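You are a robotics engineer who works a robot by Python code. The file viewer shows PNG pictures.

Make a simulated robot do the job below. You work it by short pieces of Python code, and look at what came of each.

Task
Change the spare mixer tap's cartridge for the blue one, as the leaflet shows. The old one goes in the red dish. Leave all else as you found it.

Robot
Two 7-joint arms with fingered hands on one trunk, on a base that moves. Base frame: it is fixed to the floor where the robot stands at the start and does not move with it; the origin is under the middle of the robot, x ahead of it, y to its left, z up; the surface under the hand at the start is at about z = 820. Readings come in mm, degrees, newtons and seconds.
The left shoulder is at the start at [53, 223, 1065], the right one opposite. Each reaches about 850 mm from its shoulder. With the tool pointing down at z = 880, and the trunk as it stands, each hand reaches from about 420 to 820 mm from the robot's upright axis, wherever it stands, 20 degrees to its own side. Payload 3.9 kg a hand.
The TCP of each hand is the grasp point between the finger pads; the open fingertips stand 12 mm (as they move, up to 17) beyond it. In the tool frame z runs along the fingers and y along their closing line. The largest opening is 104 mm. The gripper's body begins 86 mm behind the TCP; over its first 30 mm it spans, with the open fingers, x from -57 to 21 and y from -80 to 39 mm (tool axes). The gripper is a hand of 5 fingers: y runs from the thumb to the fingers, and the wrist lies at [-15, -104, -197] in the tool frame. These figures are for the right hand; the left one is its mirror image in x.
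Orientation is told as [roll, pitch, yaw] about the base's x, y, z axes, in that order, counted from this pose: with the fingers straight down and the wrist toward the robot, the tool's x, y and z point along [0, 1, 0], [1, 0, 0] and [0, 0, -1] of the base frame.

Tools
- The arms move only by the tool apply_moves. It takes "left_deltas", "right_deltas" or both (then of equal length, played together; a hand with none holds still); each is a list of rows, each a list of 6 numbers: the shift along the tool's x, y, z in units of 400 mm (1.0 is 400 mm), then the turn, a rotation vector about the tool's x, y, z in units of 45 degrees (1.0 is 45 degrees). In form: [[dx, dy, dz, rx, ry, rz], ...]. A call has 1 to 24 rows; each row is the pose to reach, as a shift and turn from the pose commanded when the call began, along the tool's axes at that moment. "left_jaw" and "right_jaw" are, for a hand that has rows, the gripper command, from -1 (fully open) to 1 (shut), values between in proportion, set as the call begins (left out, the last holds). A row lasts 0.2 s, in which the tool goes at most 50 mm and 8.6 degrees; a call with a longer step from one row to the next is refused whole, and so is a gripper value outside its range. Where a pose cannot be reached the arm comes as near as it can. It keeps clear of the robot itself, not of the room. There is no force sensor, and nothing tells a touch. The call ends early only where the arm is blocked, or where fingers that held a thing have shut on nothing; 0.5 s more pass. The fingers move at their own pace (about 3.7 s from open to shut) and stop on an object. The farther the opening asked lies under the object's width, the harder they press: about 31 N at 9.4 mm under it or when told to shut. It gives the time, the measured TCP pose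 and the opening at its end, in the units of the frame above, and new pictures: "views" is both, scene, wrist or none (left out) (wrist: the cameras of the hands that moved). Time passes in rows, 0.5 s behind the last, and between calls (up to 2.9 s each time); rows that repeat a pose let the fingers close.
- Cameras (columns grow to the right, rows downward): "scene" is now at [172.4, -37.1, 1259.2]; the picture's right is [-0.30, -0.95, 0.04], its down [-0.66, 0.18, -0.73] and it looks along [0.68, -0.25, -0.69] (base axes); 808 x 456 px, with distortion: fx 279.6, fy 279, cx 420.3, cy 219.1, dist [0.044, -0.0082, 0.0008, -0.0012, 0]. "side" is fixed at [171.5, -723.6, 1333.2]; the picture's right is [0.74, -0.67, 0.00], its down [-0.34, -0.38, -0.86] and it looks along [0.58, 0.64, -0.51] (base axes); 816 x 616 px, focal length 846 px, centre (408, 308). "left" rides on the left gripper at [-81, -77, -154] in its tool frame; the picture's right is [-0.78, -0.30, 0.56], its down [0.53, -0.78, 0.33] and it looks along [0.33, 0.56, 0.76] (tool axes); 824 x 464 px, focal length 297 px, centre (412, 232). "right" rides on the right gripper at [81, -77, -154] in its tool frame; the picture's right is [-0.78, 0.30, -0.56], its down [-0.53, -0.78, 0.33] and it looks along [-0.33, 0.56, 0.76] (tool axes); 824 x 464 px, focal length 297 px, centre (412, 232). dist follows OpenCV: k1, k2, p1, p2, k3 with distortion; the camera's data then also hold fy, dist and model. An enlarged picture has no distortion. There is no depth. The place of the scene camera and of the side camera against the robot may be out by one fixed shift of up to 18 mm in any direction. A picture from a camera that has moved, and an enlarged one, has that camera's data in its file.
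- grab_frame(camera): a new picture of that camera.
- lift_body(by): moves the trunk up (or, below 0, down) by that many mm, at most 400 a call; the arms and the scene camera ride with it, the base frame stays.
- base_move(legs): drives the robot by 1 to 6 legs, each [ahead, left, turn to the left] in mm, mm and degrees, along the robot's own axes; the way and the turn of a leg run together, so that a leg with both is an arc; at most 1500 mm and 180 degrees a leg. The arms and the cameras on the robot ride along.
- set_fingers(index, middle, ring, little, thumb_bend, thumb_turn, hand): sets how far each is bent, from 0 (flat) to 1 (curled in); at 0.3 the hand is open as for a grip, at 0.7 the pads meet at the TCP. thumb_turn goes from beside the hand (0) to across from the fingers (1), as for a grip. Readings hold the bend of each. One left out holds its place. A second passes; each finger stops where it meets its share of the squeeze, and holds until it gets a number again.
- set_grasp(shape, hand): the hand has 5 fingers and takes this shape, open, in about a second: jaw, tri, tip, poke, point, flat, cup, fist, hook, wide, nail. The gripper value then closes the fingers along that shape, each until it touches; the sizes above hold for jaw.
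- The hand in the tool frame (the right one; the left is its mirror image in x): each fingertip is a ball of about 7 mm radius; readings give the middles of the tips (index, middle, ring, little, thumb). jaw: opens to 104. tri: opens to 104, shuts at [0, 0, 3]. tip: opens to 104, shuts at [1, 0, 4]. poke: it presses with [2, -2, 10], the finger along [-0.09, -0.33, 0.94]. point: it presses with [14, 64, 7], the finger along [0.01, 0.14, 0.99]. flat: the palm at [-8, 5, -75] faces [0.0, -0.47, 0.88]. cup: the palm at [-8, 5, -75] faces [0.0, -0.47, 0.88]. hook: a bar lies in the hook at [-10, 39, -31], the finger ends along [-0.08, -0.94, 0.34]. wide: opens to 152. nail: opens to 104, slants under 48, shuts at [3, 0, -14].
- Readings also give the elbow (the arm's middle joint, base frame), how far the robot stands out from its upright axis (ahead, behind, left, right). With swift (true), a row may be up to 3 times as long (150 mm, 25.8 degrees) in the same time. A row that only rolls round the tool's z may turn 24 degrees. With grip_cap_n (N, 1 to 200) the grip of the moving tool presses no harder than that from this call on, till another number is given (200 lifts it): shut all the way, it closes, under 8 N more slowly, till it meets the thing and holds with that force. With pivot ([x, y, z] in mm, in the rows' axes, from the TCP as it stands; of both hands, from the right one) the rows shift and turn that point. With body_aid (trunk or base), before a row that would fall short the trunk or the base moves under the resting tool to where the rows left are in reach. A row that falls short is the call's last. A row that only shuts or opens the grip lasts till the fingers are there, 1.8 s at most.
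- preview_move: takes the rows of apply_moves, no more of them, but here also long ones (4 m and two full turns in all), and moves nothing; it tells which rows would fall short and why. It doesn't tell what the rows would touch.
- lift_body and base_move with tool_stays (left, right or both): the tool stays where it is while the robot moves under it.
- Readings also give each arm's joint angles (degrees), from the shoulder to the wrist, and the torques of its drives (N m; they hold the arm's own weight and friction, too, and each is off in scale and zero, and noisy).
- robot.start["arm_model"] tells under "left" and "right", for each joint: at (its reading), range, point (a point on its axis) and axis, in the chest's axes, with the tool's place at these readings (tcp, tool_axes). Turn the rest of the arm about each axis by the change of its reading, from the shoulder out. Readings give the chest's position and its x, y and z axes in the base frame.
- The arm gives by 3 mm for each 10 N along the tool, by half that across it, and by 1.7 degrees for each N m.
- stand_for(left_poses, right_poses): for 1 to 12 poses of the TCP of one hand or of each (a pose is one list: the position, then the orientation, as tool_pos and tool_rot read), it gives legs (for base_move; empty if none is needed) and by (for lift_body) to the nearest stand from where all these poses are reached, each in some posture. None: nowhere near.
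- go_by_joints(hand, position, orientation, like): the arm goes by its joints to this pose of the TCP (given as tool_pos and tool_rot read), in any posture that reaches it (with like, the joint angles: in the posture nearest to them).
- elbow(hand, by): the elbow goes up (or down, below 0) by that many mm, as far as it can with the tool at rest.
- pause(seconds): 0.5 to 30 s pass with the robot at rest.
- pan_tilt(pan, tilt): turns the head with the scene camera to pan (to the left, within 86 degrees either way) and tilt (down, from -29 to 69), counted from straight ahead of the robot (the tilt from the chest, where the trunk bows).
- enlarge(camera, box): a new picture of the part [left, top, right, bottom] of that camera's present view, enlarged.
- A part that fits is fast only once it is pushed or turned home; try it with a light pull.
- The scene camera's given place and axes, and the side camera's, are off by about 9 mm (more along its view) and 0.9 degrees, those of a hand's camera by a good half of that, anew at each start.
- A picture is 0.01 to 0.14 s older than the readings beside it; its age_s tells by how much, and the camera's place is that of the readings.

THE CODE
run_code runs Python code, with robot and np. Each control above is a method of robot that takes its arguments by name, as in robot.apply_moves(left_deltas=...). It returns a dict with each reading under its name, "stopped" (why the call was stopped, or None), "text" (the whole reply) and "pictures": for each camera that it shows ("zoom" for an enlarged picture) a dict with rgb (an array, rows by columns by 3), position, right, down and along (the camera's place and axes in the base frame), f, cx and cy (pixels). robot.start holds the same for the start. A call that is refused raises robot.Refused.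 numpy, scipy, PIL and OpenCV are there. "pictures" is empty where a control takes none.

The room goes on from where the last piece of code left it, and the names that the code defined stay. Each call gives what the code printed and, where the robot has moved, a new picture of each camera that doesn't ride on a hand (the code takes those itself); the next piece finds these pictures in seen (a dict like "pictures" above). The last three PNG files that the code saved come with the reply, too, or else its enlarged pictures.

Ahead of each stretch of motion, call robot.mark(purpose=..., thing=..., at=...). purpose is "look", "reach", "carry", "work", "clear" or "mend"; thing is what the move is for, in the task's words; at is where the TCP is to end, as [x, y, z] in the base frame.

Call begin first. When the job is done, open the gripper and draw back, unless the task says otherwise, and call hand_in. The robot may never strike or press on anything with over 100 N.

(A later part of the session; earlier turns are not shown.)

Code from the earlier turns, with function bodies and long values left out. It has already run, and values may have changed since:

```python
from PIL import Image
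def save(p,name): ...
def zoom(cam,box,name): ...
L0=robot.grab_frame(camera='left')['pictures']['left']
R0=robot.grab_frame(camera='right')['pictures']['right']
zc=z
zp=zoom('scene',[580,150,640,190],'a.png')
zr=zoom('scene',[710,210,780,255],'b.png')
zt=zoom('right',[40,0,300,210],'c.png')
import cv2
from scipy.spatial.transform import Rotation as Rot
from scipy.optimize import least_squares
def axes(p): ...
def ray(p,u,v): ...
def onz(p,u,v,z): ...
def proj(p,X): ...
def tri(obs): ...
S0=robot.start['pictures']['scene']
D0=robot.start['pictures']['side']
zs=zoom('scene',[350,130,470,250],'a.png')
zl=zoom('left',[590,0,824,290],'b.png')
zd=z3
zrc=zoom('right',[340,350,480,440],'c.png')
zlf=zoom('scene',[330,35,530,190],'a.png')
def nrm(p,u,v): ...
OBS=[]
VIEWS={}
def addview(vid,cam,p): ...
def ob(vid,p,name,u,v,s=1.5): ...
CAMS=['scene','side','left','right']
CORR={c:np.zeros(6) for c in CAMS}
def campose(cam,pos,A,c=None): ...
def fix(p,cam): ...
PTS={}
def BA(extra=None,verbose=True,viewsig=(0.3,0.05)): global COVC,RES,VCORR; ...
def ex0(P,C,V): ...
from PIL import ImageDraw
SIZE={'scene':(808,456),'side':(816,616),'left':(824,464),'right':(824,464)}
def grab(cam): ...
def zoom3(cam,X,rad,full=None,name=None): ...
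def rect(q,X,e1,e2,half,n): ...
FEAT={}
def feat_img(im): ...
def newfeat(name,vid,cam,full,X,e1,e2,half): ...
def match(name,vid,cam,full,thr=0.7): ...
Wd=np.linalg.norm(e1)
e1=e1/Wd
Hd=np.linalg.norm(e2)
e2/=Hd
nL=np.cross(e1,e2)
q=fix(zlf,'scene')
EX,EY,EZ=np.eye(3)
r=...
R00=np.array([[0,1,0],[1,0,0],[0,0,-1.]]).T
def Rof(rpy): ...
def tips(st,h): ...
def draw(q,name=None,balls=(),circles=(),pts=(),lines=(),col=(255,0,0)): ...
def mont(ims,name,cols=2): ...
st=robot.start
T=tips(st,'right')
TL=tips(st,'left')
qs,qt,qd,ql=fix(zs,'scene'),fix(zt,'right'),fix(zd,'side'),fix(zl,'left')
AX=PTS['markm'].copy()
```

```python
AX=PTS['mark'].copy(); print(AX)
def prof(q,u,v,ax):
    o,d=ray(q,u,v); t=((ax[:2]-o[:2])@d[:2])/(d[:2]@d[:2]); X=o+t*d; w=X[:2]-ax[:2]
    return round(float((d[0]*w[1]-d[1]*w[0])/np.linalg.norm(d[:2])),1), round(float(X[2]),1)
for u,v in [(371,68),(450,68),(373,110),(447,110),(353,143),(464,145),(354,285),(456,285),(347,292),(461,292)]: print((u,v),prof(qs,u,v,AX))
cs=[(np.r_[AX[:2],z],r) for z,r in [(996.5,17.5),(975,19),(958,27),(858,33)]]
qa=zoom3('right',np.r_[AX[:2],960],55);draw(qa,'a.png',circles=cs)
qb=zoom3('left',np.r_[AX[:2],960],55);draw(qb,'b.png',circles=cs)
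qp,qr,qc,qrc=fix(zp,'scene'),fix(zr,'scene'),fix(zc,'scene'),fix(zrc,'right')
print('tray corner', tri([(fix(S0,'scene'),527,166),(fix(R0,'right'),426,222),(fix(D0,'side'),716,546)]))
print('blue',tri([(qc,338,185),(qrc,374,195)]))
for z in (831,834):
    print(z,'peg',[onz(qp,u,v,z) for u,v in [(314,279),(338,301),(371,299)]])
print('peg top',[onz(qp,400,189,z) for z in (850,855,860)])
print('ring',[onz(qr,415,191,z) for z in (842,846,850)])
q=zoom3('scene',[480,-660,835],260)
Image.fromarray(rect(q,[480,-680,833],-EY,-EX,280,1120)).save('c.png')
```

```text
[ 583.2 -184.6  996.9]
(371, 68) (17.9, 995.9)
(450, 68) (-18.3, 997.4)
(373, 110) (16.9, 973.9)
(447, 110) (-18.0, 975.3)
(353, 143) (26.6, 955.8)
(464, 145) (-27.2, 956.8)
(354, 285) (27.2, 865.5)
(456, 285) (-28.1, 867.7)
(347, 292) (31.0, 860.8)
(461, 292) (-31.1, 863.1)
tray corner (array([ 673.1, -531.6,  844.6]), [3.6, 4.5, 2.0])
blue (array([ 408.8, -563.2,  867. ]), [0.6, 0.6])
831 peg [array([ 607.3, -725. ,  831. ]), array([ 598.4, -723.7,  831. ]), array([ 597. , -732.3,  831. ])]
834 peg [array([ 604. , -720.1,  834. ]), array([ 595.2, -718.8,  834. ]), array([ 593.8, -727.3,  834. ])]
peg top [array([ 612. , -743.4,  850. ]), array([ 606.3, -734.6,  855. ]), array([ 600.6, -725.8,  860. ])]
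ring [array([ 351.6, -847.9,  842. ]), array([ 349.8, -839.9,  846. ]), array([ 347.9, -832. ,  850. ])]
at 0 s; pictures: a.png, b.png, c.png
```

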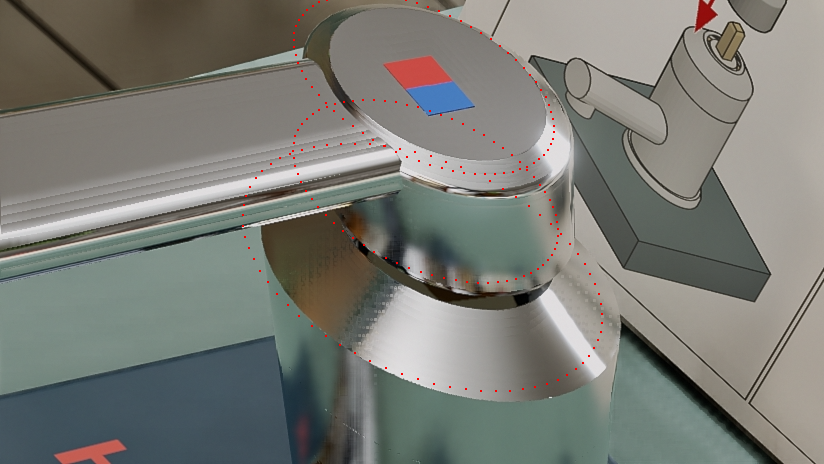

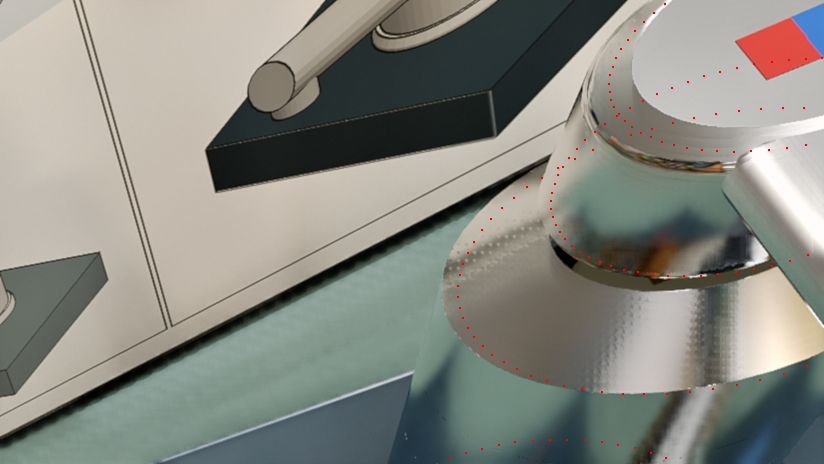

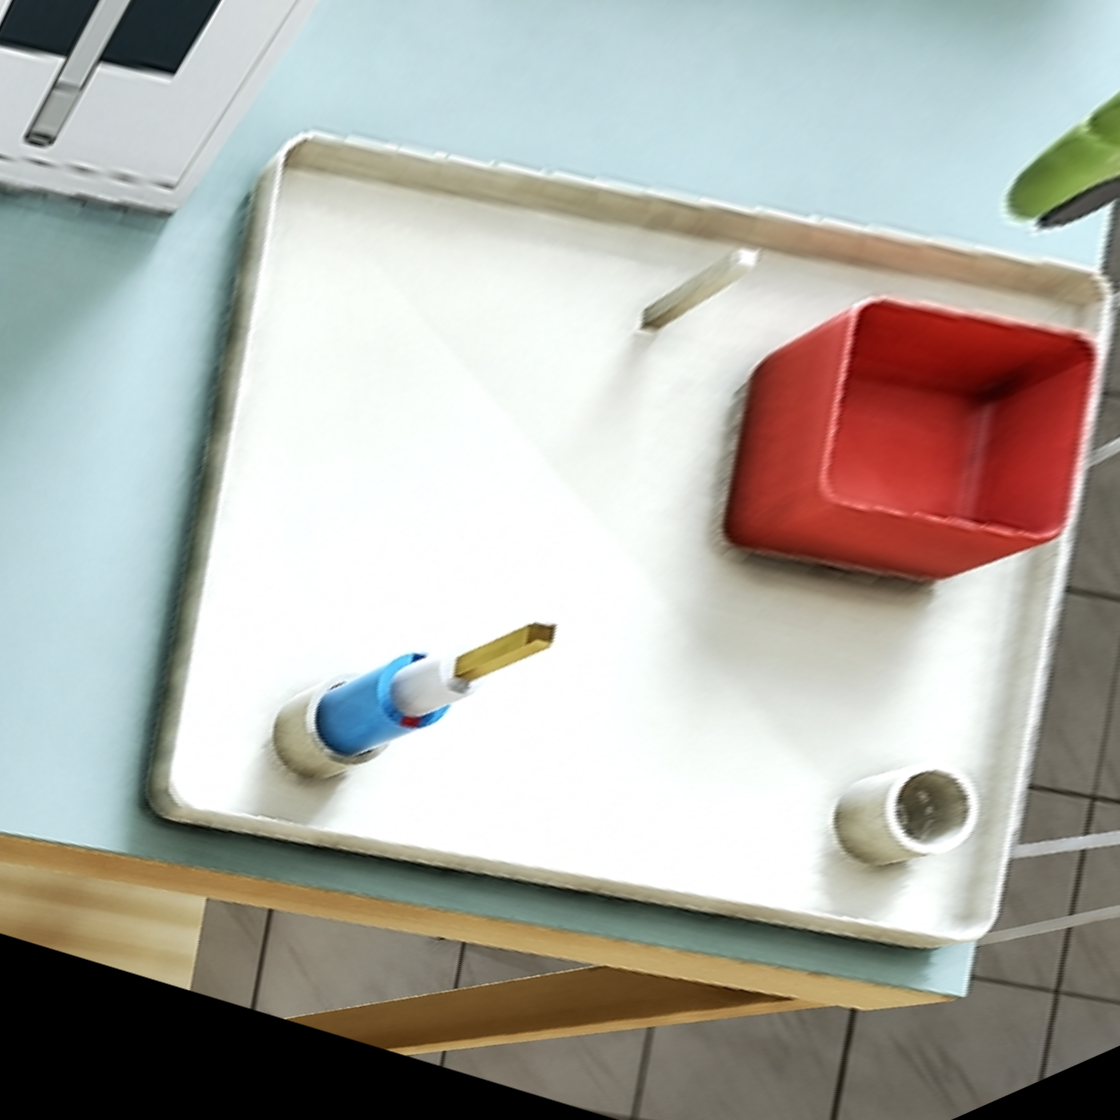

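```python
OBS[:]=[o for o in OBS if not(o[1]=='mark' and o[0] in('L0','R0'))]
ob('R0',qa,'mark',429,85); ob('L0',qb,'mark',808,37)
BA(ex0); AX=PTS['mark'].copy(); print(AX,(PTS['fl']+PTS['fr']+PTS['bl']+PTS['br'])/4)
AM=robot.start['arm_model']
def rod(a,t):
    K=np.array([[0,-a[2],a[1]],[a[2],0,-a[0]],[-a[1],a[0],0]]); return np.eye(3)+np.sin(t)*K+(1-np.cos(t))*K@K
AMn={h:dict(at=np.array(m['at']),rg=np.array(m['range']),pt=np.array(m['point']),ax=np.array(m['axis'])/np.linalg.norm(m['axis'],axis=1)[:,None],tcp=np.array(m['tcp']),R=np.array(m['tool_axes']).T) for h,m in AM.items()}
def fk(h,q):
    m=AMn[h]; R=np.eye(3); t=np.zeros(3); P=[];A=[]
    for i in range(7):
        P.append(R@m['pt'][i]+t); A.append(R@m['ax'][i])
        Ri=rod(m['ax'][i],np.radians(q[i]-m['at'][i])); t=t+R@(m['pt'][i]-Ri@m['pt'][i]); R=R@Ri
    return R@m['tcp']+t,R@m['R'],np.array(P),np.array(A)
def ik(h,p,Rt,q0,margin=4,it=80):
    m=AMn[h]; lo=m['rg'][:,0]+margin; hi=m['rg'][:,1]-margin; q=np.clip(np.array(q0,float),lo,hi)
    for k in range(it):
        x,R,P,A=fk(h,q); e=np.r_[(p-x)/300,Rot.from_matrix(Rt@R.T).as_rotvec()]
        if np.linalg.norm(e)<2e-3: return q,True
        J=np.r_[np.cross(A,x-P).T/300,A.T]; w=np.ones(7)
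        for _ in range(2):
            Jw=J*w; dq=np.degrees(Jw.T@np.linalg.solve(Jw@Jw.T+1e-3*np.eye(6),e))
            w[((q<=lo)&(dq<0))|((q>=hi)&(dq>0))]=0
        dq*=min(1,15/max(1e-9,np.abs(dq).max())); q=np.clip(q+dq,lo,hi)
    return q,False
CH=np.array(robot.start['chest position']); CA=np.array(robot.start['chest axes']).T
def Rz(a): return Rot.from_euler('z',a,degrees=True).as_matrix()
def tochest(p,R,base,dz=0):
    B=Rz(base[2]); return CA.T@(B.T@(np.array(p)-np.r_[base[:2],0])-CH-[0,0,dz]),CA.T@B.T@R
def yawrange(h,p,base,dz=0):
    y0=base[2]+(40 if h=='right' else -40); q0,ok=ik(h,*tochest(p,Rof([0,0,y0]),base,dz),AMn[h]['at'])
    if not ok:
        y0=base[2]; q0,ok=ik(h,*tochest(p,Rof([0,0,y0]),base,dz),AMn[h]['at'])
        if not ok: return None
    out=[]
    for s in(-1,1):
        q=q0;y=y0
        while abs(y-y0)<200:
            q,ok=ik(h,*tochest(p,Rof([0,0,y+10*s]),base,dz),q,it=30)
            if not ok: break
            y+=10*s
        out.append(y)
    return out
T={'tap':[585,-185,950],'taphi':[585,-185,1040],'peg':[599,-724,850],'cart':[394,-561,876],'dish':[515,-810,880],'park':[520,-590,845]}
for base in [(0,0,0),(-15,-100,-9.5),(-25,-150,-9.5),(-33,-200,-9.5),(0,-200,-9.5),(-45,-270,-9.5),(0,-100,-25)]:
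    print(base,{k:yawrange('right',p,np.array(base,float)) for k,p in T.items()},'L',yawrange('left',T['tap'],np.array(base,float)))
q=fix(R0,'right'); print('base outline',[onz(q,u,v,z) for u,v,z in [(0,337,250),(55,348,250),(93,408,250),(85,460,250),(55,348,100),(93,408,100)]])
print(robot.stand_for(right_poses=[[585,-185,985,0,0,72],[585,-185,950,0,0,-10],[599,-724,850,0,0,-9.5],[394,-561,876,0,0,88],[515,-810,880,0,0,0]])['text'])
```

```text
cost 14.092692026103222 n 102
scene [14.54, 14.81, 10.28, -0.04, 0.4, 0.29] +- [2.88, 3.21, 3.54, 0.24, 0.2, 0.19]
side [-1.54, 4.05, 12.0, 0.21, 0.67, -0.8] +- [3.92, 3.56, 6.2, 0.19, 0.24, 0.23]
left [0.7, 0.91, 4.43, -0.08, -0.4, -0.13] +- [2.6, 2.27, 3.15, 0.23, 0.26, 0.23]
right [2.57, -1.0, -5.84, -0.28, -0.52, 0.25] +- [2.42, 2.38, 2.65, 0.21, 0.19, 0.19]
outliers []
[ 583.2 -184.6  996.8] [ 580.2 -183.4  856.4]
(0, 0, 0) {'tap': [np.float64(-20.0), np.float64(80.0)], 'taphi': [np.float64(-10.0), np.float64(70.0)], 'peg': None, 'cart': [np.float64(-160.0), np.float64(130.0)], 'dish': None, 'park': [np.float64(-130.0), np.float64(40.0)]} L [np.float64(-80.0), np.float64(0.0)]
(-15, -100, -9.5) {'tap': None, 'taphi': None, 'peg': None, 'cart': [np.float64(-149.5), np.float64(170.5)], 'dish': None, 'park': [np.float64(-89.5), np.float64(40.5)]} L [np.float64(-119.5), np.float64(70.5)]
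(-25, -150, -9.5) {'tap': None, 'taphi': None, 'peg': None, 'cart': [np.float64(-129.5), np.float64(180.5)], 'dish': [np.float64(-79.5), np.float64(0.5)], 'park': [np.float64(-69.5), np.float64(50.5)]} L [np.float64(-129.5), np.float64(90.5)]
(-33, -200, -9.5) {'tap': None, 'taphi': None, 'peg': None, 'cart': [np.float64(-119.5), np.float64(150.5)], 'dish': [np.float64(-89.5), np.float64(10.5)], 'park': [np.float64(-59.5), np.float64(60.5)]} L [np.float64(-129.5), np.float64(100.5)]
(0, -200, -9.5) {'tap': None, 'taphi': None, 'peg': [np.float64(-49.5), np.float64(10.5)], 'cart': [np.float64(-119.5), np.float64(200.5)], 'dish': [np.float64(-99.5), np.float64(20.5)], 'park': [np.float64(-69.5), np.float64(70.5)]} L [np.float64(-149.5), np.float64(100.5)]
(-45, -270, -9.5) {'tap': None, 'taphi': None, 'peg': None, 'cart': [np.float64(-69.5), np.float64(130.5)], 'dish': [np.float64(-79.5), np.float64(30.5)], 'park': [np.float64(-29.5), np.float64(50.5)]} L [np.float64(-129.5), np.float64(100.5)]
(0, -100, -25) {'tap': None, 'taphi': None, 'peg': None, 'cart': [np.float64(-75.0), np.float64(75.0)], 'dish': None, 'park': None} L [np.float64(-165.0), np.float64(105.0)]
base outline [array([276. ,  -5.4, 250. ]), array([287.7, -89.5, 250. ]), array([ 212.1, -219.6,  250. ]), array([ 131.4, -268.4,  250. ]), array([276.9, -50.8, 100. ]), array([ 189.6, -200.8,  100. ])]
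legs: [[75.0, -225.0, 0.0]]
by: 0.0
at 0 s; pictures: scene, side
```

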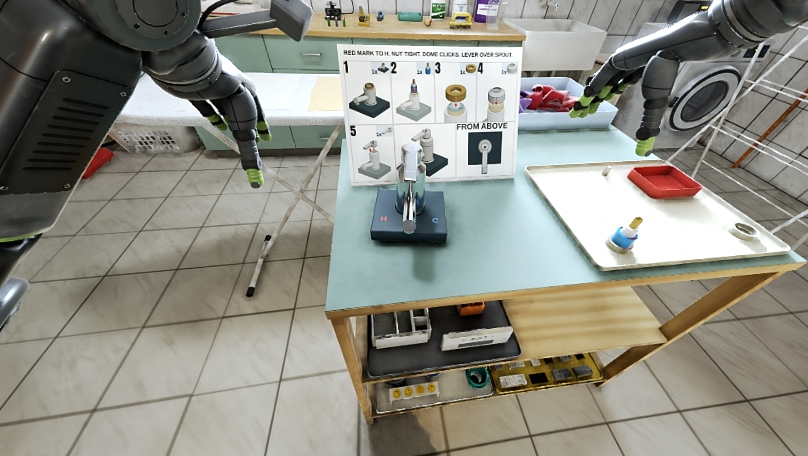

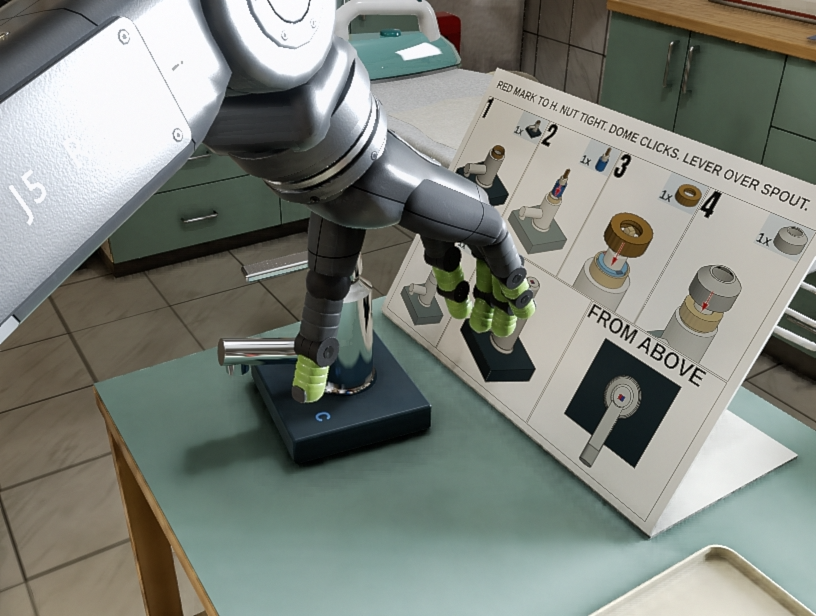

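```python
def circfit(obs,x0,fixd={}):
    # obs: list of (q,[(u,v)..]); x=(cx,cy,z,r)
    free=[i for i in range(4) if i not in fixd]
    def full(y):
        x=np.array(x0,float); x[free]=y
        for i,v in fixd.items(): x[i]=v
        return x
    def f(y):
        x=full(y); return [np.linalg.norm(onz(q,u,v,x[2])[:2]-x[:2])-x[3] for q,L in obs for u,v in L]
    s=least_squares(f,np.array(x0,float)[free]); return np.round(full(s.x),2),round(float(np.abs(s.fun).max()),2)
print('top',circfit([(qa,[(330,45),(345,15),(400,8),(470,35),(530,85),(547,125),(500,160),(440,148),(370,103)]),(qb,[(633,60),(645,95),(690,121),(750,127),(800,119),(645,25)])],[585,-185,997,16]))
print('dome shoulder',circfit([(qa,[(262,232),(285,295),(340,342),(450,391),(520,401),(600,380),(620,330)]),(qb,[(444,280),(460,330),(520,375),(620,393),(720,387),(810,360)])],[585,-185,957,27]))
print('hub bottom',circfit([(qa,[(345,222),(380,260),(430,283),(490,292),(550,277),(573,245)]),(qb,[(543,215),(560,243),(600,268),(670,277),(740,270)])],[585,-185,975,18]))
rng=np.random.default_rng(0)
def yawrange2(h,p,base,dz=0,n=6):
    best=None
    sh=np.r_[base[:2],0]+Rz(base[2])@np.array([53,-223 if h=='right' else 223,0]); y0=round(np.degrees(np.arctan2(p[1]-sh[1],p[0]-sh[0]))/10)*10
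    for q0 in [AMn['right']['at'],[30,70,0,80,80,-80,20],[60,90,-20,70,90,-70,20]]:
        q0,ok=ik(h,*tochest(p,Rof([0,0,y0]),base,dz),q0)
        if not ok: continue
        out=[]
        for s in(-1,1):
            q=q0;y=y0
            while abs(y-y0)<180:
                q,ok=ik(h,*tochest(p,Rof([0,0,y+10*s]),base,dz),q,it=40)
                if not ok: break
                y+=10*s
            out.append(int(y))
        if best is None or out[1]-out[0]>best[1]-best[0]: best=out
    return best
for base in [(0,0,0),(50,-100,0),(50,-150,0),(50,-200,0)]:
  for dz in (0,100,180):
    print(base,dz,{k:yawrange2('right',p,np.array(base,float),dz) for k,p in T.items()},'L',yawrange2('left',T['tap'],np.array(base,float),dz))
qS=fix(S0,'scene');qR=fix(R0,'right');qD=fix(D0,'side');qL=fix(L0,'left')
print('table front', onz(qS,327,312,831),onz(qS,806,261,831),onz(qR,0,237,831),onz(qD,95,385,831))
print('leg foot',onz(qS,366,425,0))
```

```text
top (array([ 585.4, -185.1,  996.3,   14.6]), 1.11)
dome shoulder (array([ 586. , -185.9,  955.7,   27.8]), 0.63)
hub bottom (array([ 585.7, -185.7,  971.7,   18.6]), 0.73)
(0, 0, 0) 0 {'tap': [-120, 130], 'taphi': [-100, 120], 'peg': None, 'cart': [-190, 140], 'dish': None, 'park': [-150, 60]} L [-80, 0]
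(0, 0, 0) 100 {'tap': [-140, 140], 'taphi': [-120, 130], 'peg': None, 'cart': [-160, 140], 'dish': None, 'park': [-140, 50]} L [-90, 0]
(0, 0, 0) 180 {'tap': [-150, 140], 'taphi': [-140, 140], 'peg': None, 'cart': [-160, 140], 'dish': None, 'park': [-130, 40]} L [-80, 0]
(50, -100, 0) 0 {'tap': [-120, 160], 'taphi': [-100, 140], 'peg': [-120, 30], 'cart': [-150, 140], 'dish': [-140, 20], 'park': [-160, 150]} L [-140, 60]
(50, -100, 0) 100 {'tap': [-120, 200], 'taphi': [-130, 160], 'peg': [-120, 20], 'cart': [-130, 140], 'dish': [-130, 20], 'park': [-150, 150]} L [-140, 60]
(50, -100, 0) 180 {'tap': [-120, 200], 'taphi': [-120, 200], 'peg': [-110, 10], 'cart': [-130, 140], 'dish': [-120, 10], 'park': [-200, 120]} L [-130, 60]
(50, -150, 0) 0 {'tap': [-110, 160], 'taphi': [-100, 140], 'peg': [-140, 50], 'cart': None, 'dish': [-150, 40], 'park': [-150, 150]} L [-150, 80]
(50, -150, 0) 100 {'tap': [-120, 180], 'taphi': [-120, 160], 'peg': [-130, 40], 'cart': [-110, 150], 'dish': [-150, 40], 'park': [-140, 150]} L [-160, 90]
(50, -150, 0) 180 {'tap': [-120, 190], 'taphi': [-120, 180], 'peg': [-120, 30], 'cart': [-140, 150], 'dish': [-140, 30], 'park': [-210, 150]} L [-150, 90]
(50, -200, 0) 0 {'tap': [-90, 150], 'taphi': [-80, 140], 'peg': [-150, 70], 'cart': None, 'dish': [-160, 70], 'park': [-140, 160]} L [-160, 110]
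(50, -200, 0) 100 {'tap': [-100, 160], 'taphi': [-90, 150], 'peg': [-140, 60], 'cart': None, 'dish': [-170, 60], 'park': [-130, 160]} L [-170, 120]
(50, -200, 0) 180 {'tap': [-100, 160], 'taphi': [-100, 160], 'peg': [-130, 50], 'cart': [-120, 150], 'dish': [-160, 50], 'park': [-200, 160]} L [-170, 120]
table front [411.7   0.2 831. ] [ 263.2 -884.5  831. ] [ 390.9 -148.8  831. ] [414.9  -5.5 831. ]
leg foot [431.    5.3   0. ]
at 0 s; pictures: none, as the robot has not moved
```

```python
from scipy.spatial.transform import Slerp
ST=robot.start
CMD={h:(np.array(ST[h+'_tool_pos'],float),Rof([0,0,0])) for h in('left','right')}
def P_(p,yaw=None,rpy=None): return (np.array(p,float),Rof(rpy if rpy is not None else [0,0,yaw]))
def rpyof(R): return Rot.from_matrix(R@R00.T).as_euler('xyz',degrees=True)
def torows(h,poses,start=None):
    p0,R0=start or CMD[h]
    return [np.r_[R0.T@(p-p0)/400,np.degrees(Rot.from_matrix(R0.T@R).as_rotvec())/45].tolist() for p,R in poses]
def dense(start,wps,blend=30):
    W=[start]+list(wps); pos=np.array([w[0] for w in W]); rots=Rot.from_matrix([w[1] for w in W])
    ang=np.degrees((rots[:-1].inv()*rots[1:]).magnitude()); L=np.maximum(np.linalg.norm(np.diff(pos,axis=0),axis=1),1e-3)
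    L=np.maximum(L,ang*1.0); s=np.r_[0,np.cumsum(L)]; S=np.linspace(0,s[-1],1200)
    A=np.r_[0,np.cumsum(np.maximum(ang,1e-6))]; Y=np.c_[pos,A]
    X=np.stack([np.interp(S,s,Y[:,k]) for k in range(4)],1)
    for i in range(1,len(W)-1):
        b=min(blend,L[i-1]/2,L[i]/2); m=np.abs(S-s[i])<b; t=((S[m]-s[i]+b)/(2*b))[:,None]
        a=Y[i]+(Y[i-1]-Y[i])*b/L[i-1]; c=Y[i]+(Y[i+1]-Y[i])*b/L[i]; X[m]=(1-t)**2*a+2*t*(1-t)*Y[i]+t*t*c
    return X,Slerp(A,rots),A[-1]
def plan(h,wps,v=40,w=8,n=None,blend=30,start=None,slow_end=0,slow_start=0,vs=10):
    X,sl,Am=dense(start or CMD[h],wps,blend)
    d=np.linalg.norm(np.diff(X[:,:3],axis=0),axis=1); cs=np.cumsum(d)-d/2; tot=d.sum(); acc=14.
    vv=np.minimum(v,np.minimum(np.sqrt(min(vs,v)**2+2*acc*np.maximum(0,cs-slow_start)),np.sqrt(min(vs,v)**2+2*acc*np.maximum(0,tot-cs-slow_end))))
    dt=np.maximum(d/vv,np.abs(np.diff(X[:,3]))/w)+1e-9; t=np.r_[0,np.cumsum(dt)]
    N=max(n or 1,int(np.ceil(t[-1]-1e-3))); T=np.linspace(0,t[-1],N+1)[1:]
    Y=np.stack([np.interp(T,t,X[:,k]) for k in range(4)],1)
    return [(y[:3],sl(np.clip(y[3],0,Am)).as_matrix()) for y in Y]
def report(r,hands=('left','right')):
    print('t',r['time'],'stopped',r['stopped'])
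    for h in hands:
        print(h,r[h+'_tool_pos'],r[h+'_tool_rot'],'cmd',CMD[h][0],rpyof(CMD[h][1]),'w',r[h+'_gripper_width'])
        print('  tips',r[h+'_fingertips'],'\n  q',r[h+'_joint angles'],'tau',r[h+'_joint torques'])
LOG=[]
def play(left=None,right=None,quiet=False,**kw):
    global ST
    H={h:list(p) for h,p in(('left',left),('right',right)) if p is not None}
    n=max(len(p) for p in H.values())
    for h in H: H[h]+= [H[h][-1]]*(n-len(H[h]))
    assert n<=24,n
    r=robot.apply_moves(**{h+'_deltas':torows(h,p) for h,p in H.items()},**kw)
    for h,p in H.items(): CMD[h]=p[-1]
    ST=r; LOG.append(r)
    if not quiet: report(r,H)
    if r['stopped']: print(r['text'])
    return r
def jaw(w): return float(np.clip(1-2*w/104,-1,1))
def prev(h,poses): print(robot.preview_move(**{h+'_deltas':torows(h,poses)})['text'])
ps=plan('left',[P_([556,-75,1035],-83),P_([556,-75,992],-83)]); print(len(ps)); prev('left',ps)
prev('left',[P_([556,-75,1035],-83),P_([556,-75,992],-83),P_([556,-75,1050],-83),P_([540,180,1040],-70)])
prev('right',[P_([556,-75,1030],0),P_([556,-75,955],0),P_([556,-75,955],-70),P_([556,-75,955],0),P_([556,-75,955],120),P_([556,-75,1030],120),P_([480,-490,900],30),P_([500,-715,900],-20),P_([364,-451,930],70),P_([364,-451,885],70),P_([556,-75,1030],-28)])
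```

```text
12
every row is in reach
left fingertips at the last pose, as now bent (base frame): [[556.0, -132.0, 990.0], [573.0, -131.0, 989.0], [590.0, -129.0, 993.0], [605.0, -125.0, 1012.0], [548.0, -15.0, 991.0]]
every row is in reach
left fingertips at the last pose, as now bent (base frame): [[553.0, 125.0, 1038.0], [570.0, 130.0, 1037.0], [586.0, 135.0, 1041.0], [599.0, 143.0, 1060.0], [519.0, 237.0, 1039.0]]
right hand would fall short: row 1, 2, 3, 4, 5, 6, 7, 11 (row 1: joint 2 at its end (1 is at the shoulder); short by 30.0 mm and 0.0 degrees; another posture of the arm reaches the last pose; with body_aid the robot looks for a place from which the rows are in reach)
right fingertips at the last pose, as now bent (base frame): [[609.0, -95.0, 1027.0], [602.0, -111.0, 1026.0], [594.0, -126.0, 1030.0], [585.0, -138.0, 1049.0], [503.0, -46.0, 1028.0]]
at 0 s; pictures: scene, side
```

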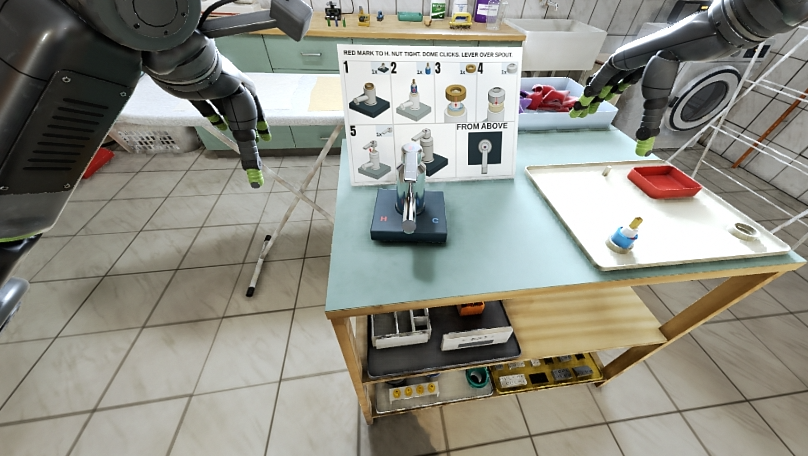

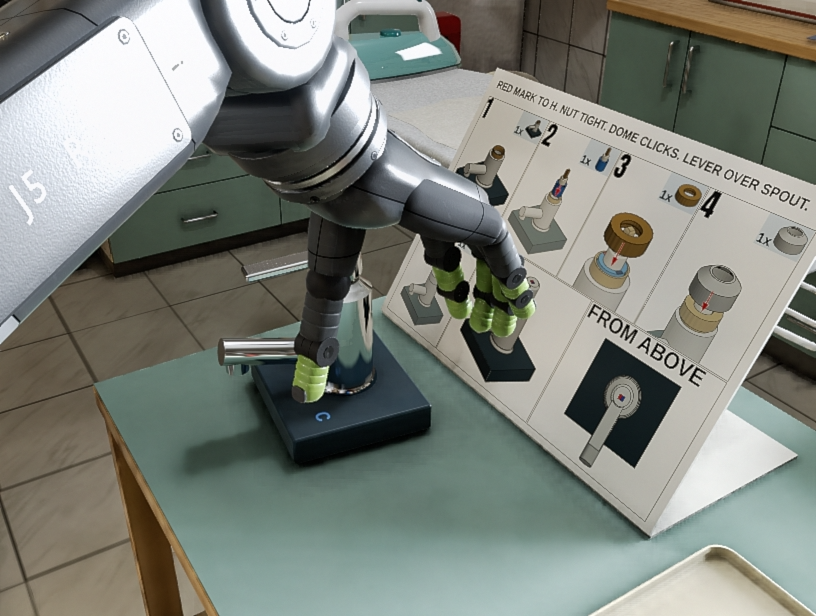

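```python
robot.mark(purpose='reach',thing='lever of the mixer tap',at=[586,-186,992])
r=robot.base_move(legs=[[30,-110,0]]); ST=r; print(r['text'])
for h in CMD: CMD[h]=(np.array(r[h+'_tool_pos'],float),Rof([0,0,r['robot x, y, heading'][2]]))
r=robot.set_grasp(shape='tri',hand='left'); ST=r; report(r)
S1,L1,R1=grab('scene'),grab('left'),grab('right')
save(L1,'a.png');save(R1,'b.png')
```

```text
time: 1.9
left_tool_pos: [587.7, -61.5, 1024.3]
left_tool_rot: [0.1, 0.0, -0.1]
left_gripper_width: 103.7
left_shape: jaw
left_bend: [0.3, 0.3, 0.3, 0.3, 0.3, 0.97]
left_fingertips: [[-5.6, 57.7, 3.0], [10.8, 59.3, 4.4], [28.2, 60.1, -0.3], [42.7, 56.9, -18.8], [0.9, -58.7, 2.0]]
left_joint angles: [87.9, 11.6, -44.9, 94.4, 40.0, -115.3, 51.2]
left_joint torques: [15.35, -0.15, 4.42, 2.23, -0.46, 0.5, -0.21]
left_elbow: [401.6, 163.6, 1019.3]
right_tool_pos: [466.7, -532.8, 1070.4]
right_tool_rot: [0.0, 0.1, -0.1]
right_gripper_width: 103.6
right_shape: jaw
right_bend: [0.3, 0.3, 0.3, 0.3, 0.3, 0.97]
right_fingertips: [[5.9, 58.2, 2.8], [-11.2, 59.2, 3.6], [-28.5, 58.7, 0.4], [-42.8, 57.8, -19.3], [0.0, -59.6, 1.7]]
right_joint angles: [16.2, 109.5, 15.6, 107.3, 102.5, -71.1, 22.7]
right_joint torques: [6.29, 10.96, 8.39, -3.59, -0.33, 0.63, 0.03]
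right_elbow: [85.0, -639.9, 1179.2]
trunk travel left (down, up): [-187.0, 204.0]
robot x, y, heading: [32.1, -112.2, -0.3]
stands out: [634.0, 419.0, 346.0, 605.0]
chest position: [44.5, -110.9, 1070.0]
chest axes: [[0.9887, -0.0014, -0.1497], [0.0016, 1.0, 0.0013], [0.1497, -0.0015, 0.9887]]
head pan, tilt: [-17.9, 35.2]
t 2.9 stopped None
left [589.7, -61.7, 1024.4] [0.1, 0.0, -0.1] cmd [ 587.7  -61.5 1024.3] [ 0.   0.  -0.3] w 102.0
  tips [[-7.8, 58.1, 3.3], [9.3, 58.6, 4.4], [24.9, -6.4, -53.0], [35.8, -9.0, -56.3], [0.9, -58.7, 2.0]] 
  q [88.0, 11.6, -44.9, 94.3, 40.0, -115.3, 51.2] tau [16.27, 0.2, 5.18, 2.34, -0.42, 0.57, -0.24]
right [466.5, -535.1, 1072.1] [0.1, 0.2, -0.1] cmd [ 466.7 -532.8 1070.4] [ 0.   0.  -0.3] w 103.6
  tips [[5.9, 58.2, 2.8], [-11.2, 59.2, 3.6], [-28.5, 58.7, 0.4], [-42.8, 57.8, -19.3], [0.0, -59.6, 1.7]] 
  q [16.2, 109.4, 15.6, 107.2, 102.4, -71.1, 22.7] tau [6.22, 11.59, 8.64, -3.09, -0.28, 0.62, 0.09]
at 3 s; pictures: scene, side, a.png, b.png
```

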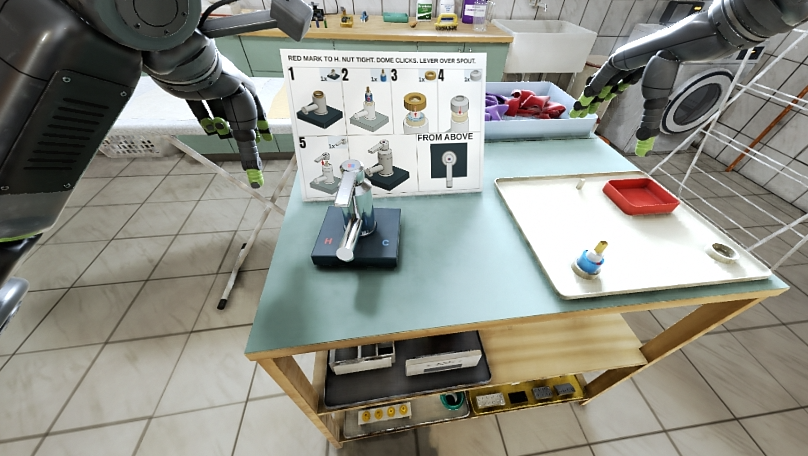

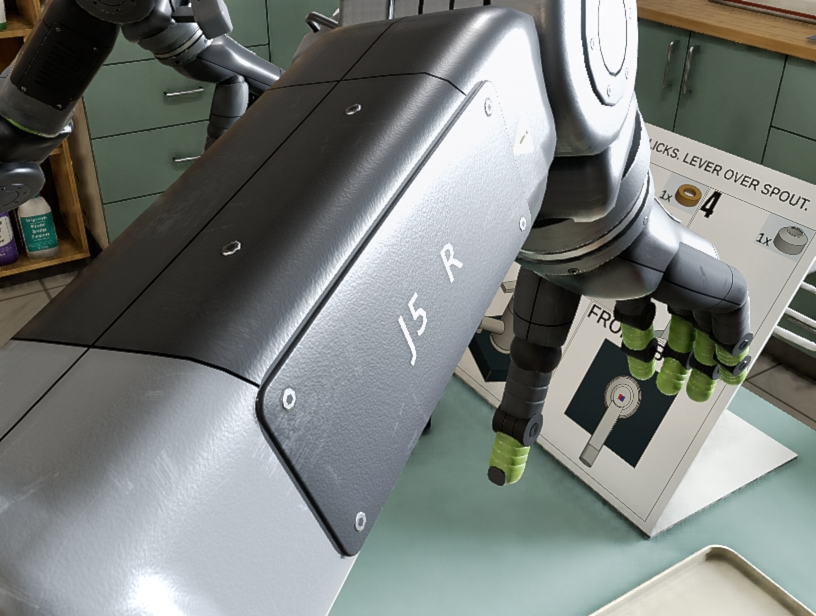

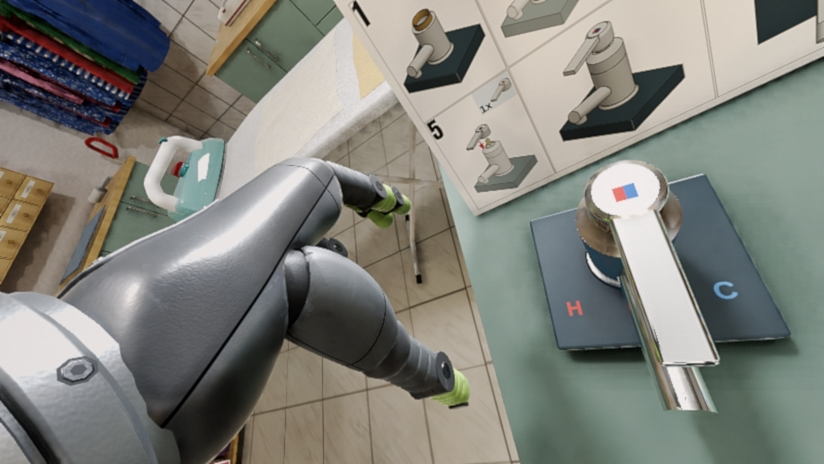

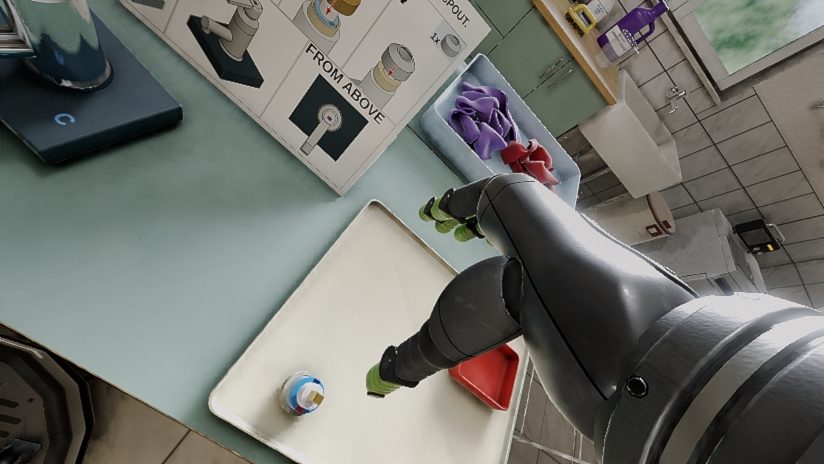

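```python
def observe(vid,cam,names=None,thr=0.88):
    full=grab(cam); addview(vid,cam,full); ok=[n for n in (names or FEAT) if match(n,vid,cam,full,thr)]
    print(vid,len(ok),'matches'); return full
for vid,cam in[('S1','scene'),('L1','left'),('R1','right')]: observe(vid,cam)
# more features: base corners, seen from the left camera
for n in('fl','fr','bl','br'): pass
BA(ex0,viewsig=(0.8,0.07))
for n in ['Cm','Hm','mark','markm','Lbl','red','stemtop']: print(n,PTS.get(n))
print({v:np.round(c,2).tolist() for v,c in VCORR.items()})
def vq(p,vid):
    cam,pos,A=VIEWS[vid]; q=dict(p); o,Ax=campose(cam,pos,A,CORR[cam]+VCORR[vid]); q['position']=o; q['right'],q['down'],q['along']=Ax; return q
AX=np.array([585.7,-185.6])
qa1=vq(zoom3('left',np.r_[AX,980],45),'L1'); draw(qa1,'a.png',circles=[(np.r_[AX,996.3],15),(np.r_[AX,955.7],27.8)])
qb1=vq(zoom3('scene',np.r_[AX,960],55),'S1'); draw(qb1,'b.png',circles=[(np.r_[AX,996.3],15),(np.r_[AX,955.7],27.8)])
qc1=vq(zoom3('right',[394,-561,870],45),'R1'); draw(qc1,'c.png')
```

```text
S1 28 matches
L1 8 matches
R1 9 matches
cost 18.705827152846698 n 149
scene [12.89, 15.5, 8.73, -0.12, 0.49, 0.4] +- [2.57, 2.66, 2.93, 0.22, 0.18, 0.17]
side [-2.18, 5.3, 8.69, 0.19, 0.77, -0.66] +- [3.36, 3.06, 3.75, 0.19, 0.22, 0.21]
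left [0.36, 1.12, 5.27, -0.08, -0.42, 0.01] +- [2.31, 2.23, 2.76, 0.21, 0.19, 0.19]
right [3.08, -0.8, -5.85, -0.35, -0.44, 0.38] +- [2.26, 2.23, 2.63, 0.2, 0.18, 0.17]
outliers []
Cm [ 533.9 -221.9  855.5]
Hm [ 566.5 -124.4  855.7]
mark [ 583.7 -184.7  995.2]
markm [ 584.4 -184.6  995.1]
Lbl [725.8 -81.4 831. ]
red [ 377.5 -559.6  865.4]
stemtop [ 392.3 -562.9  903.2]
{'S0': [0.39, 0.02, 0.13, -0.0, 0.01, 0.0], 'D0': [-0.01, 0.02, 0.04, 0.0, 0.01, -0.01], 'L0': [0.09, -0.15, -0.06, 0.01, -0.01, -0.0], 'R0': [-0.53, 0.74, -0.24, -0.06, -0.08, 0.0], 'S1': [-0.34, 0.05, -0.09, 0.0, -0.01, 0.0], 'L1': [-0.07, 0.23, 0.27, -0.02, -0.01, 0.0], 'R1': [0.75, -0.8, 0.01, 0.04, 0.07, 0.01]}
at 3 s; pictures: a.png, b.png, c.png
```

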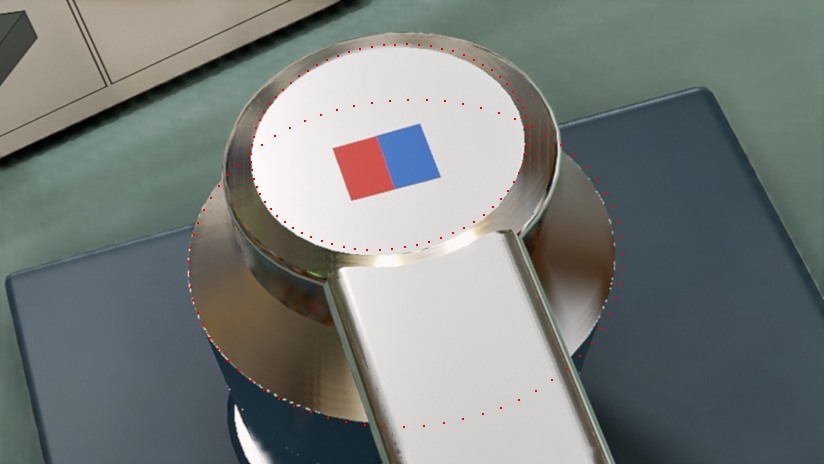

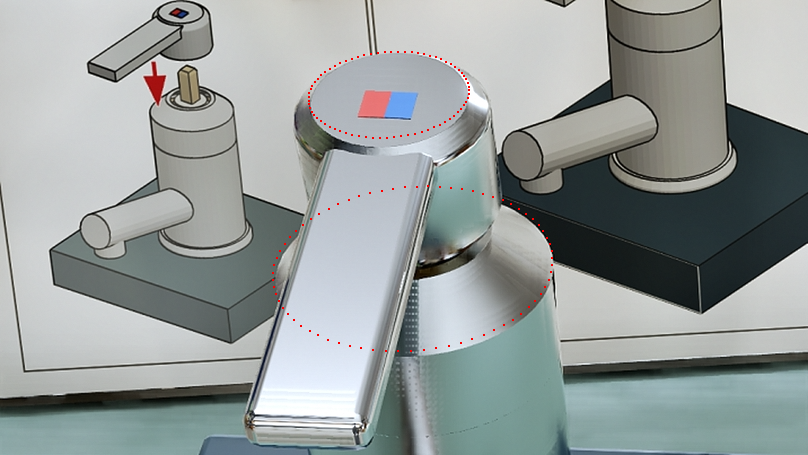

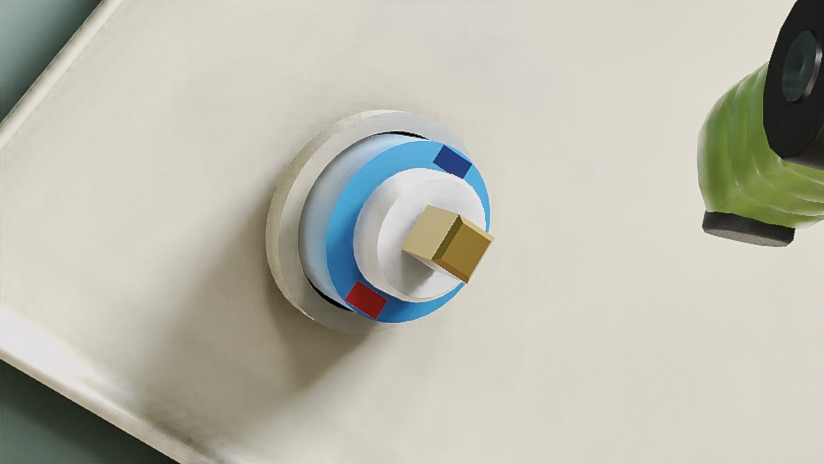

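```python
ob('R1',qc1,'red',366,300,2); ob('R1',qc1,'stemtop',463,249,2); ob('R1',qc1,'blue',453,161,2); ob('S0',zc,'blue',338,185,5)
CMD['left']=P_([588.7,-61.6,1024.3],-0.05); CMD['right']=P_([466.6,-534.3,1071.2],-0.05)
ps=plan('left',[P_([585.0,-185.6,1030],-90)],w=8); print(len(ps))
pv=robot.preview_move(left_deltas=torows('left',ps+[P_([585,-185.6,990],-90),P_([585,-185.6,1045],-90)]))['text']; print(pv)
if 'every row' in pv:
    robot.mark(purpose='reach',thing='lever of the mixer tap',at=[585,-185.6,992])
    play(left=ps,left_jaw=jaw(58))
    L2=observe('L2','left'); S2=observe('S2','scene'); BA(ex0,viewsig=(0.8,0.07))
    for n in ['Cm','Hm','mark','markm','Lbl','red','stemtop']: print(n,PTS.get(n))
    save(L2,'a.png')
    draw(vq(zoom3('scene',np.r_[AX,1010],65),'S2'),'b.png',balls=tips(ST,'left'))
    draw(vq(zoom3('left',np.r_[AX,1005],55),'L2'),'c.png',balls=tips(ST,'left'))
```

```text
12
every row is in reach
left fingertips at the last pose, as now bent (base frame): [[576.0, -243.0, 1043.0], [593.0, -244.0, 1042.0], [609.0, -178.0, 1099.0], [620.0, -176.0, 1102.0], [584.0, -126.0, 1044.0]]
t 5.8 stopped None
left [584.9, -185.8, 1029.7] [-0.1, 0.2, -90.3] cmd [ 585.  -185.6 1030. ] [  0.   0. -90.] w 57.5
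  tips [[-8.7, 36.5, 3.4], [9.5, 36.1, 3.8], [25.7, -6.8, -55.2], [35.6, -8.9, -61.8], [-0.2, -37.6, 3.5]] 
  q [96.7, -0.4, -46.5, 56.4, 85.1, -94.6, -34.8] tau [16.96, 0.82, 4.85, 3.51, 0.35, 0.56, -0.13]
L2 6 matches
S2 20 matches
cost 24.32739621188934 n 179
scene [8.92, 16.02, 6.77, -0.35, 0.57, 0.3] +- [1.41, 2.26, 2.18, 0.13, 0.15, 0.14]
side [-3.22, 3.28, 9.01, -0.01, 0.66, -0.54] +- [2.81, 2.83, 3.51, 0.13, 0.2, 0.15]
left [-2.61, 2.98, 7.62, -0.31, -0.25, 0.12] +- [1.48, 1.1, 1.96, 0.13, 0.11, 0.15]
right [1.04, -2.52, -6.82, -0.54, -0.55, 0.26] +- [1.83, 1.68, 2.1, 0.15, 0.12, 0.15]
outliers []
Cm [ 533.  -218.5  853.3]
Hm [ 565.7 -120.5  853.3]
mark [ 583.6 -181.   993.4]
markm [ 584.2 -180.8  993.3]
Lbl [725.1 -77.4 828.2]
red [ 376.3 -557.9  864. ]
stemtop [ 390.9 -560.2  902.7]
at 6 s; pictures: scene, side, a.png, b.png, c.png
```

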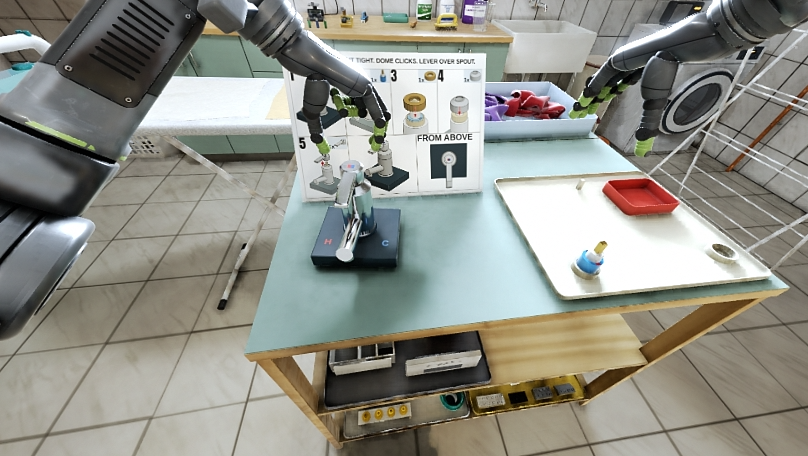

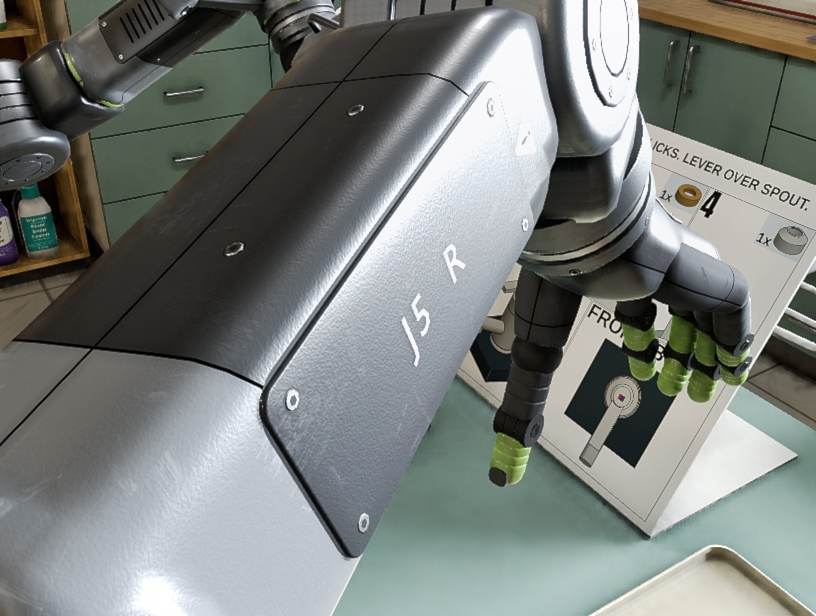

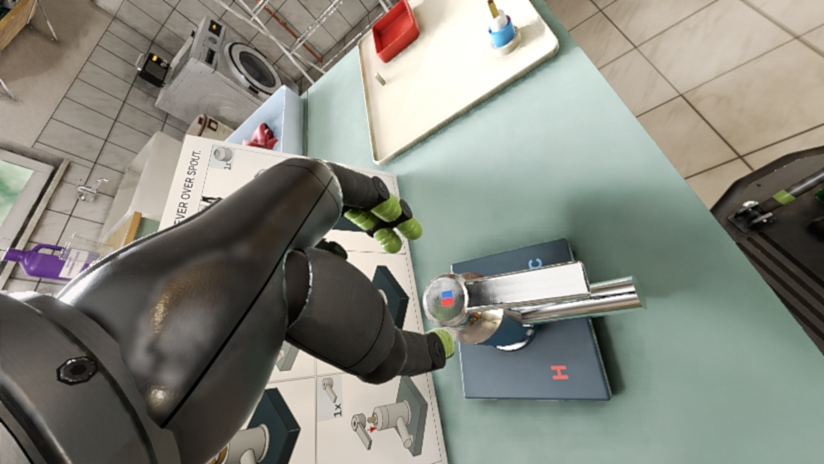

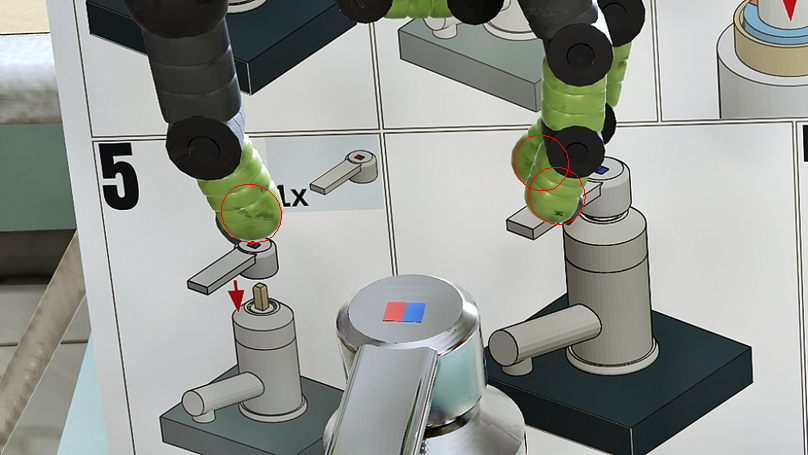

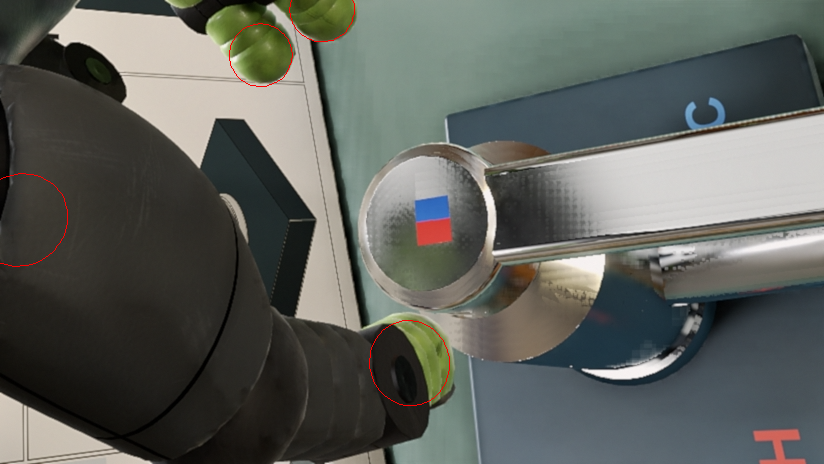

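```python
AX=np.array([585.8,-181.5])
robot.mark(purpose='reach',thing='lever of the mixer tap',at=[585.8,-181.5,984])
play(left=plan('left',[P_([585.7,-181.6,1005],-90),P_([585.7,-181.6,984],-90)],v=20),quiet=True)
play(left=[CMD['left']],left_jaw=1)
print(ST['left_bend'])
LEV_ST=ST; LEV_CMD=CMD['left']
L3=observe('L3','left',names=[n for n in FEAT if n!='markm'])
LB=[380,220,640,380]
lev_ref=zoom('left',LB,'a.png')
draw(zoom3('scene',np.r_[AX,980],55),'b.png',balls=tips(ST,'left'))
lev_ref_s=zoom3('scene',np.r_[AX,980],70)
```

```text
t 9.8 stopped None
left [584.1, -180.9, 984.1] [-0.1, 0.2, -90.0] cmd [ 585.7 -181.6  984. ] [  0.   0. -90.] w 26.5
  tips [[-10.5, 18.5, 4.1], [9.5, 23.5, 3.6], [25.4, -7.6, -62.1], [36.6, -6.6, -67.2], [-1.7, -19.5, 2.0]] 
  q [90.5, 2.0, -47.5, 62.2, 83.1, -92.2, -34.6] tau [18.13, 1.1, 5.5, 3.5, 0.18, 0.81, -0.29]
[0.6, 0.57, 0.99, 1.0, 0.59, 1.0]
L3 9 matches
at 10 s; pictures: scene, side, a.png, b.png
```

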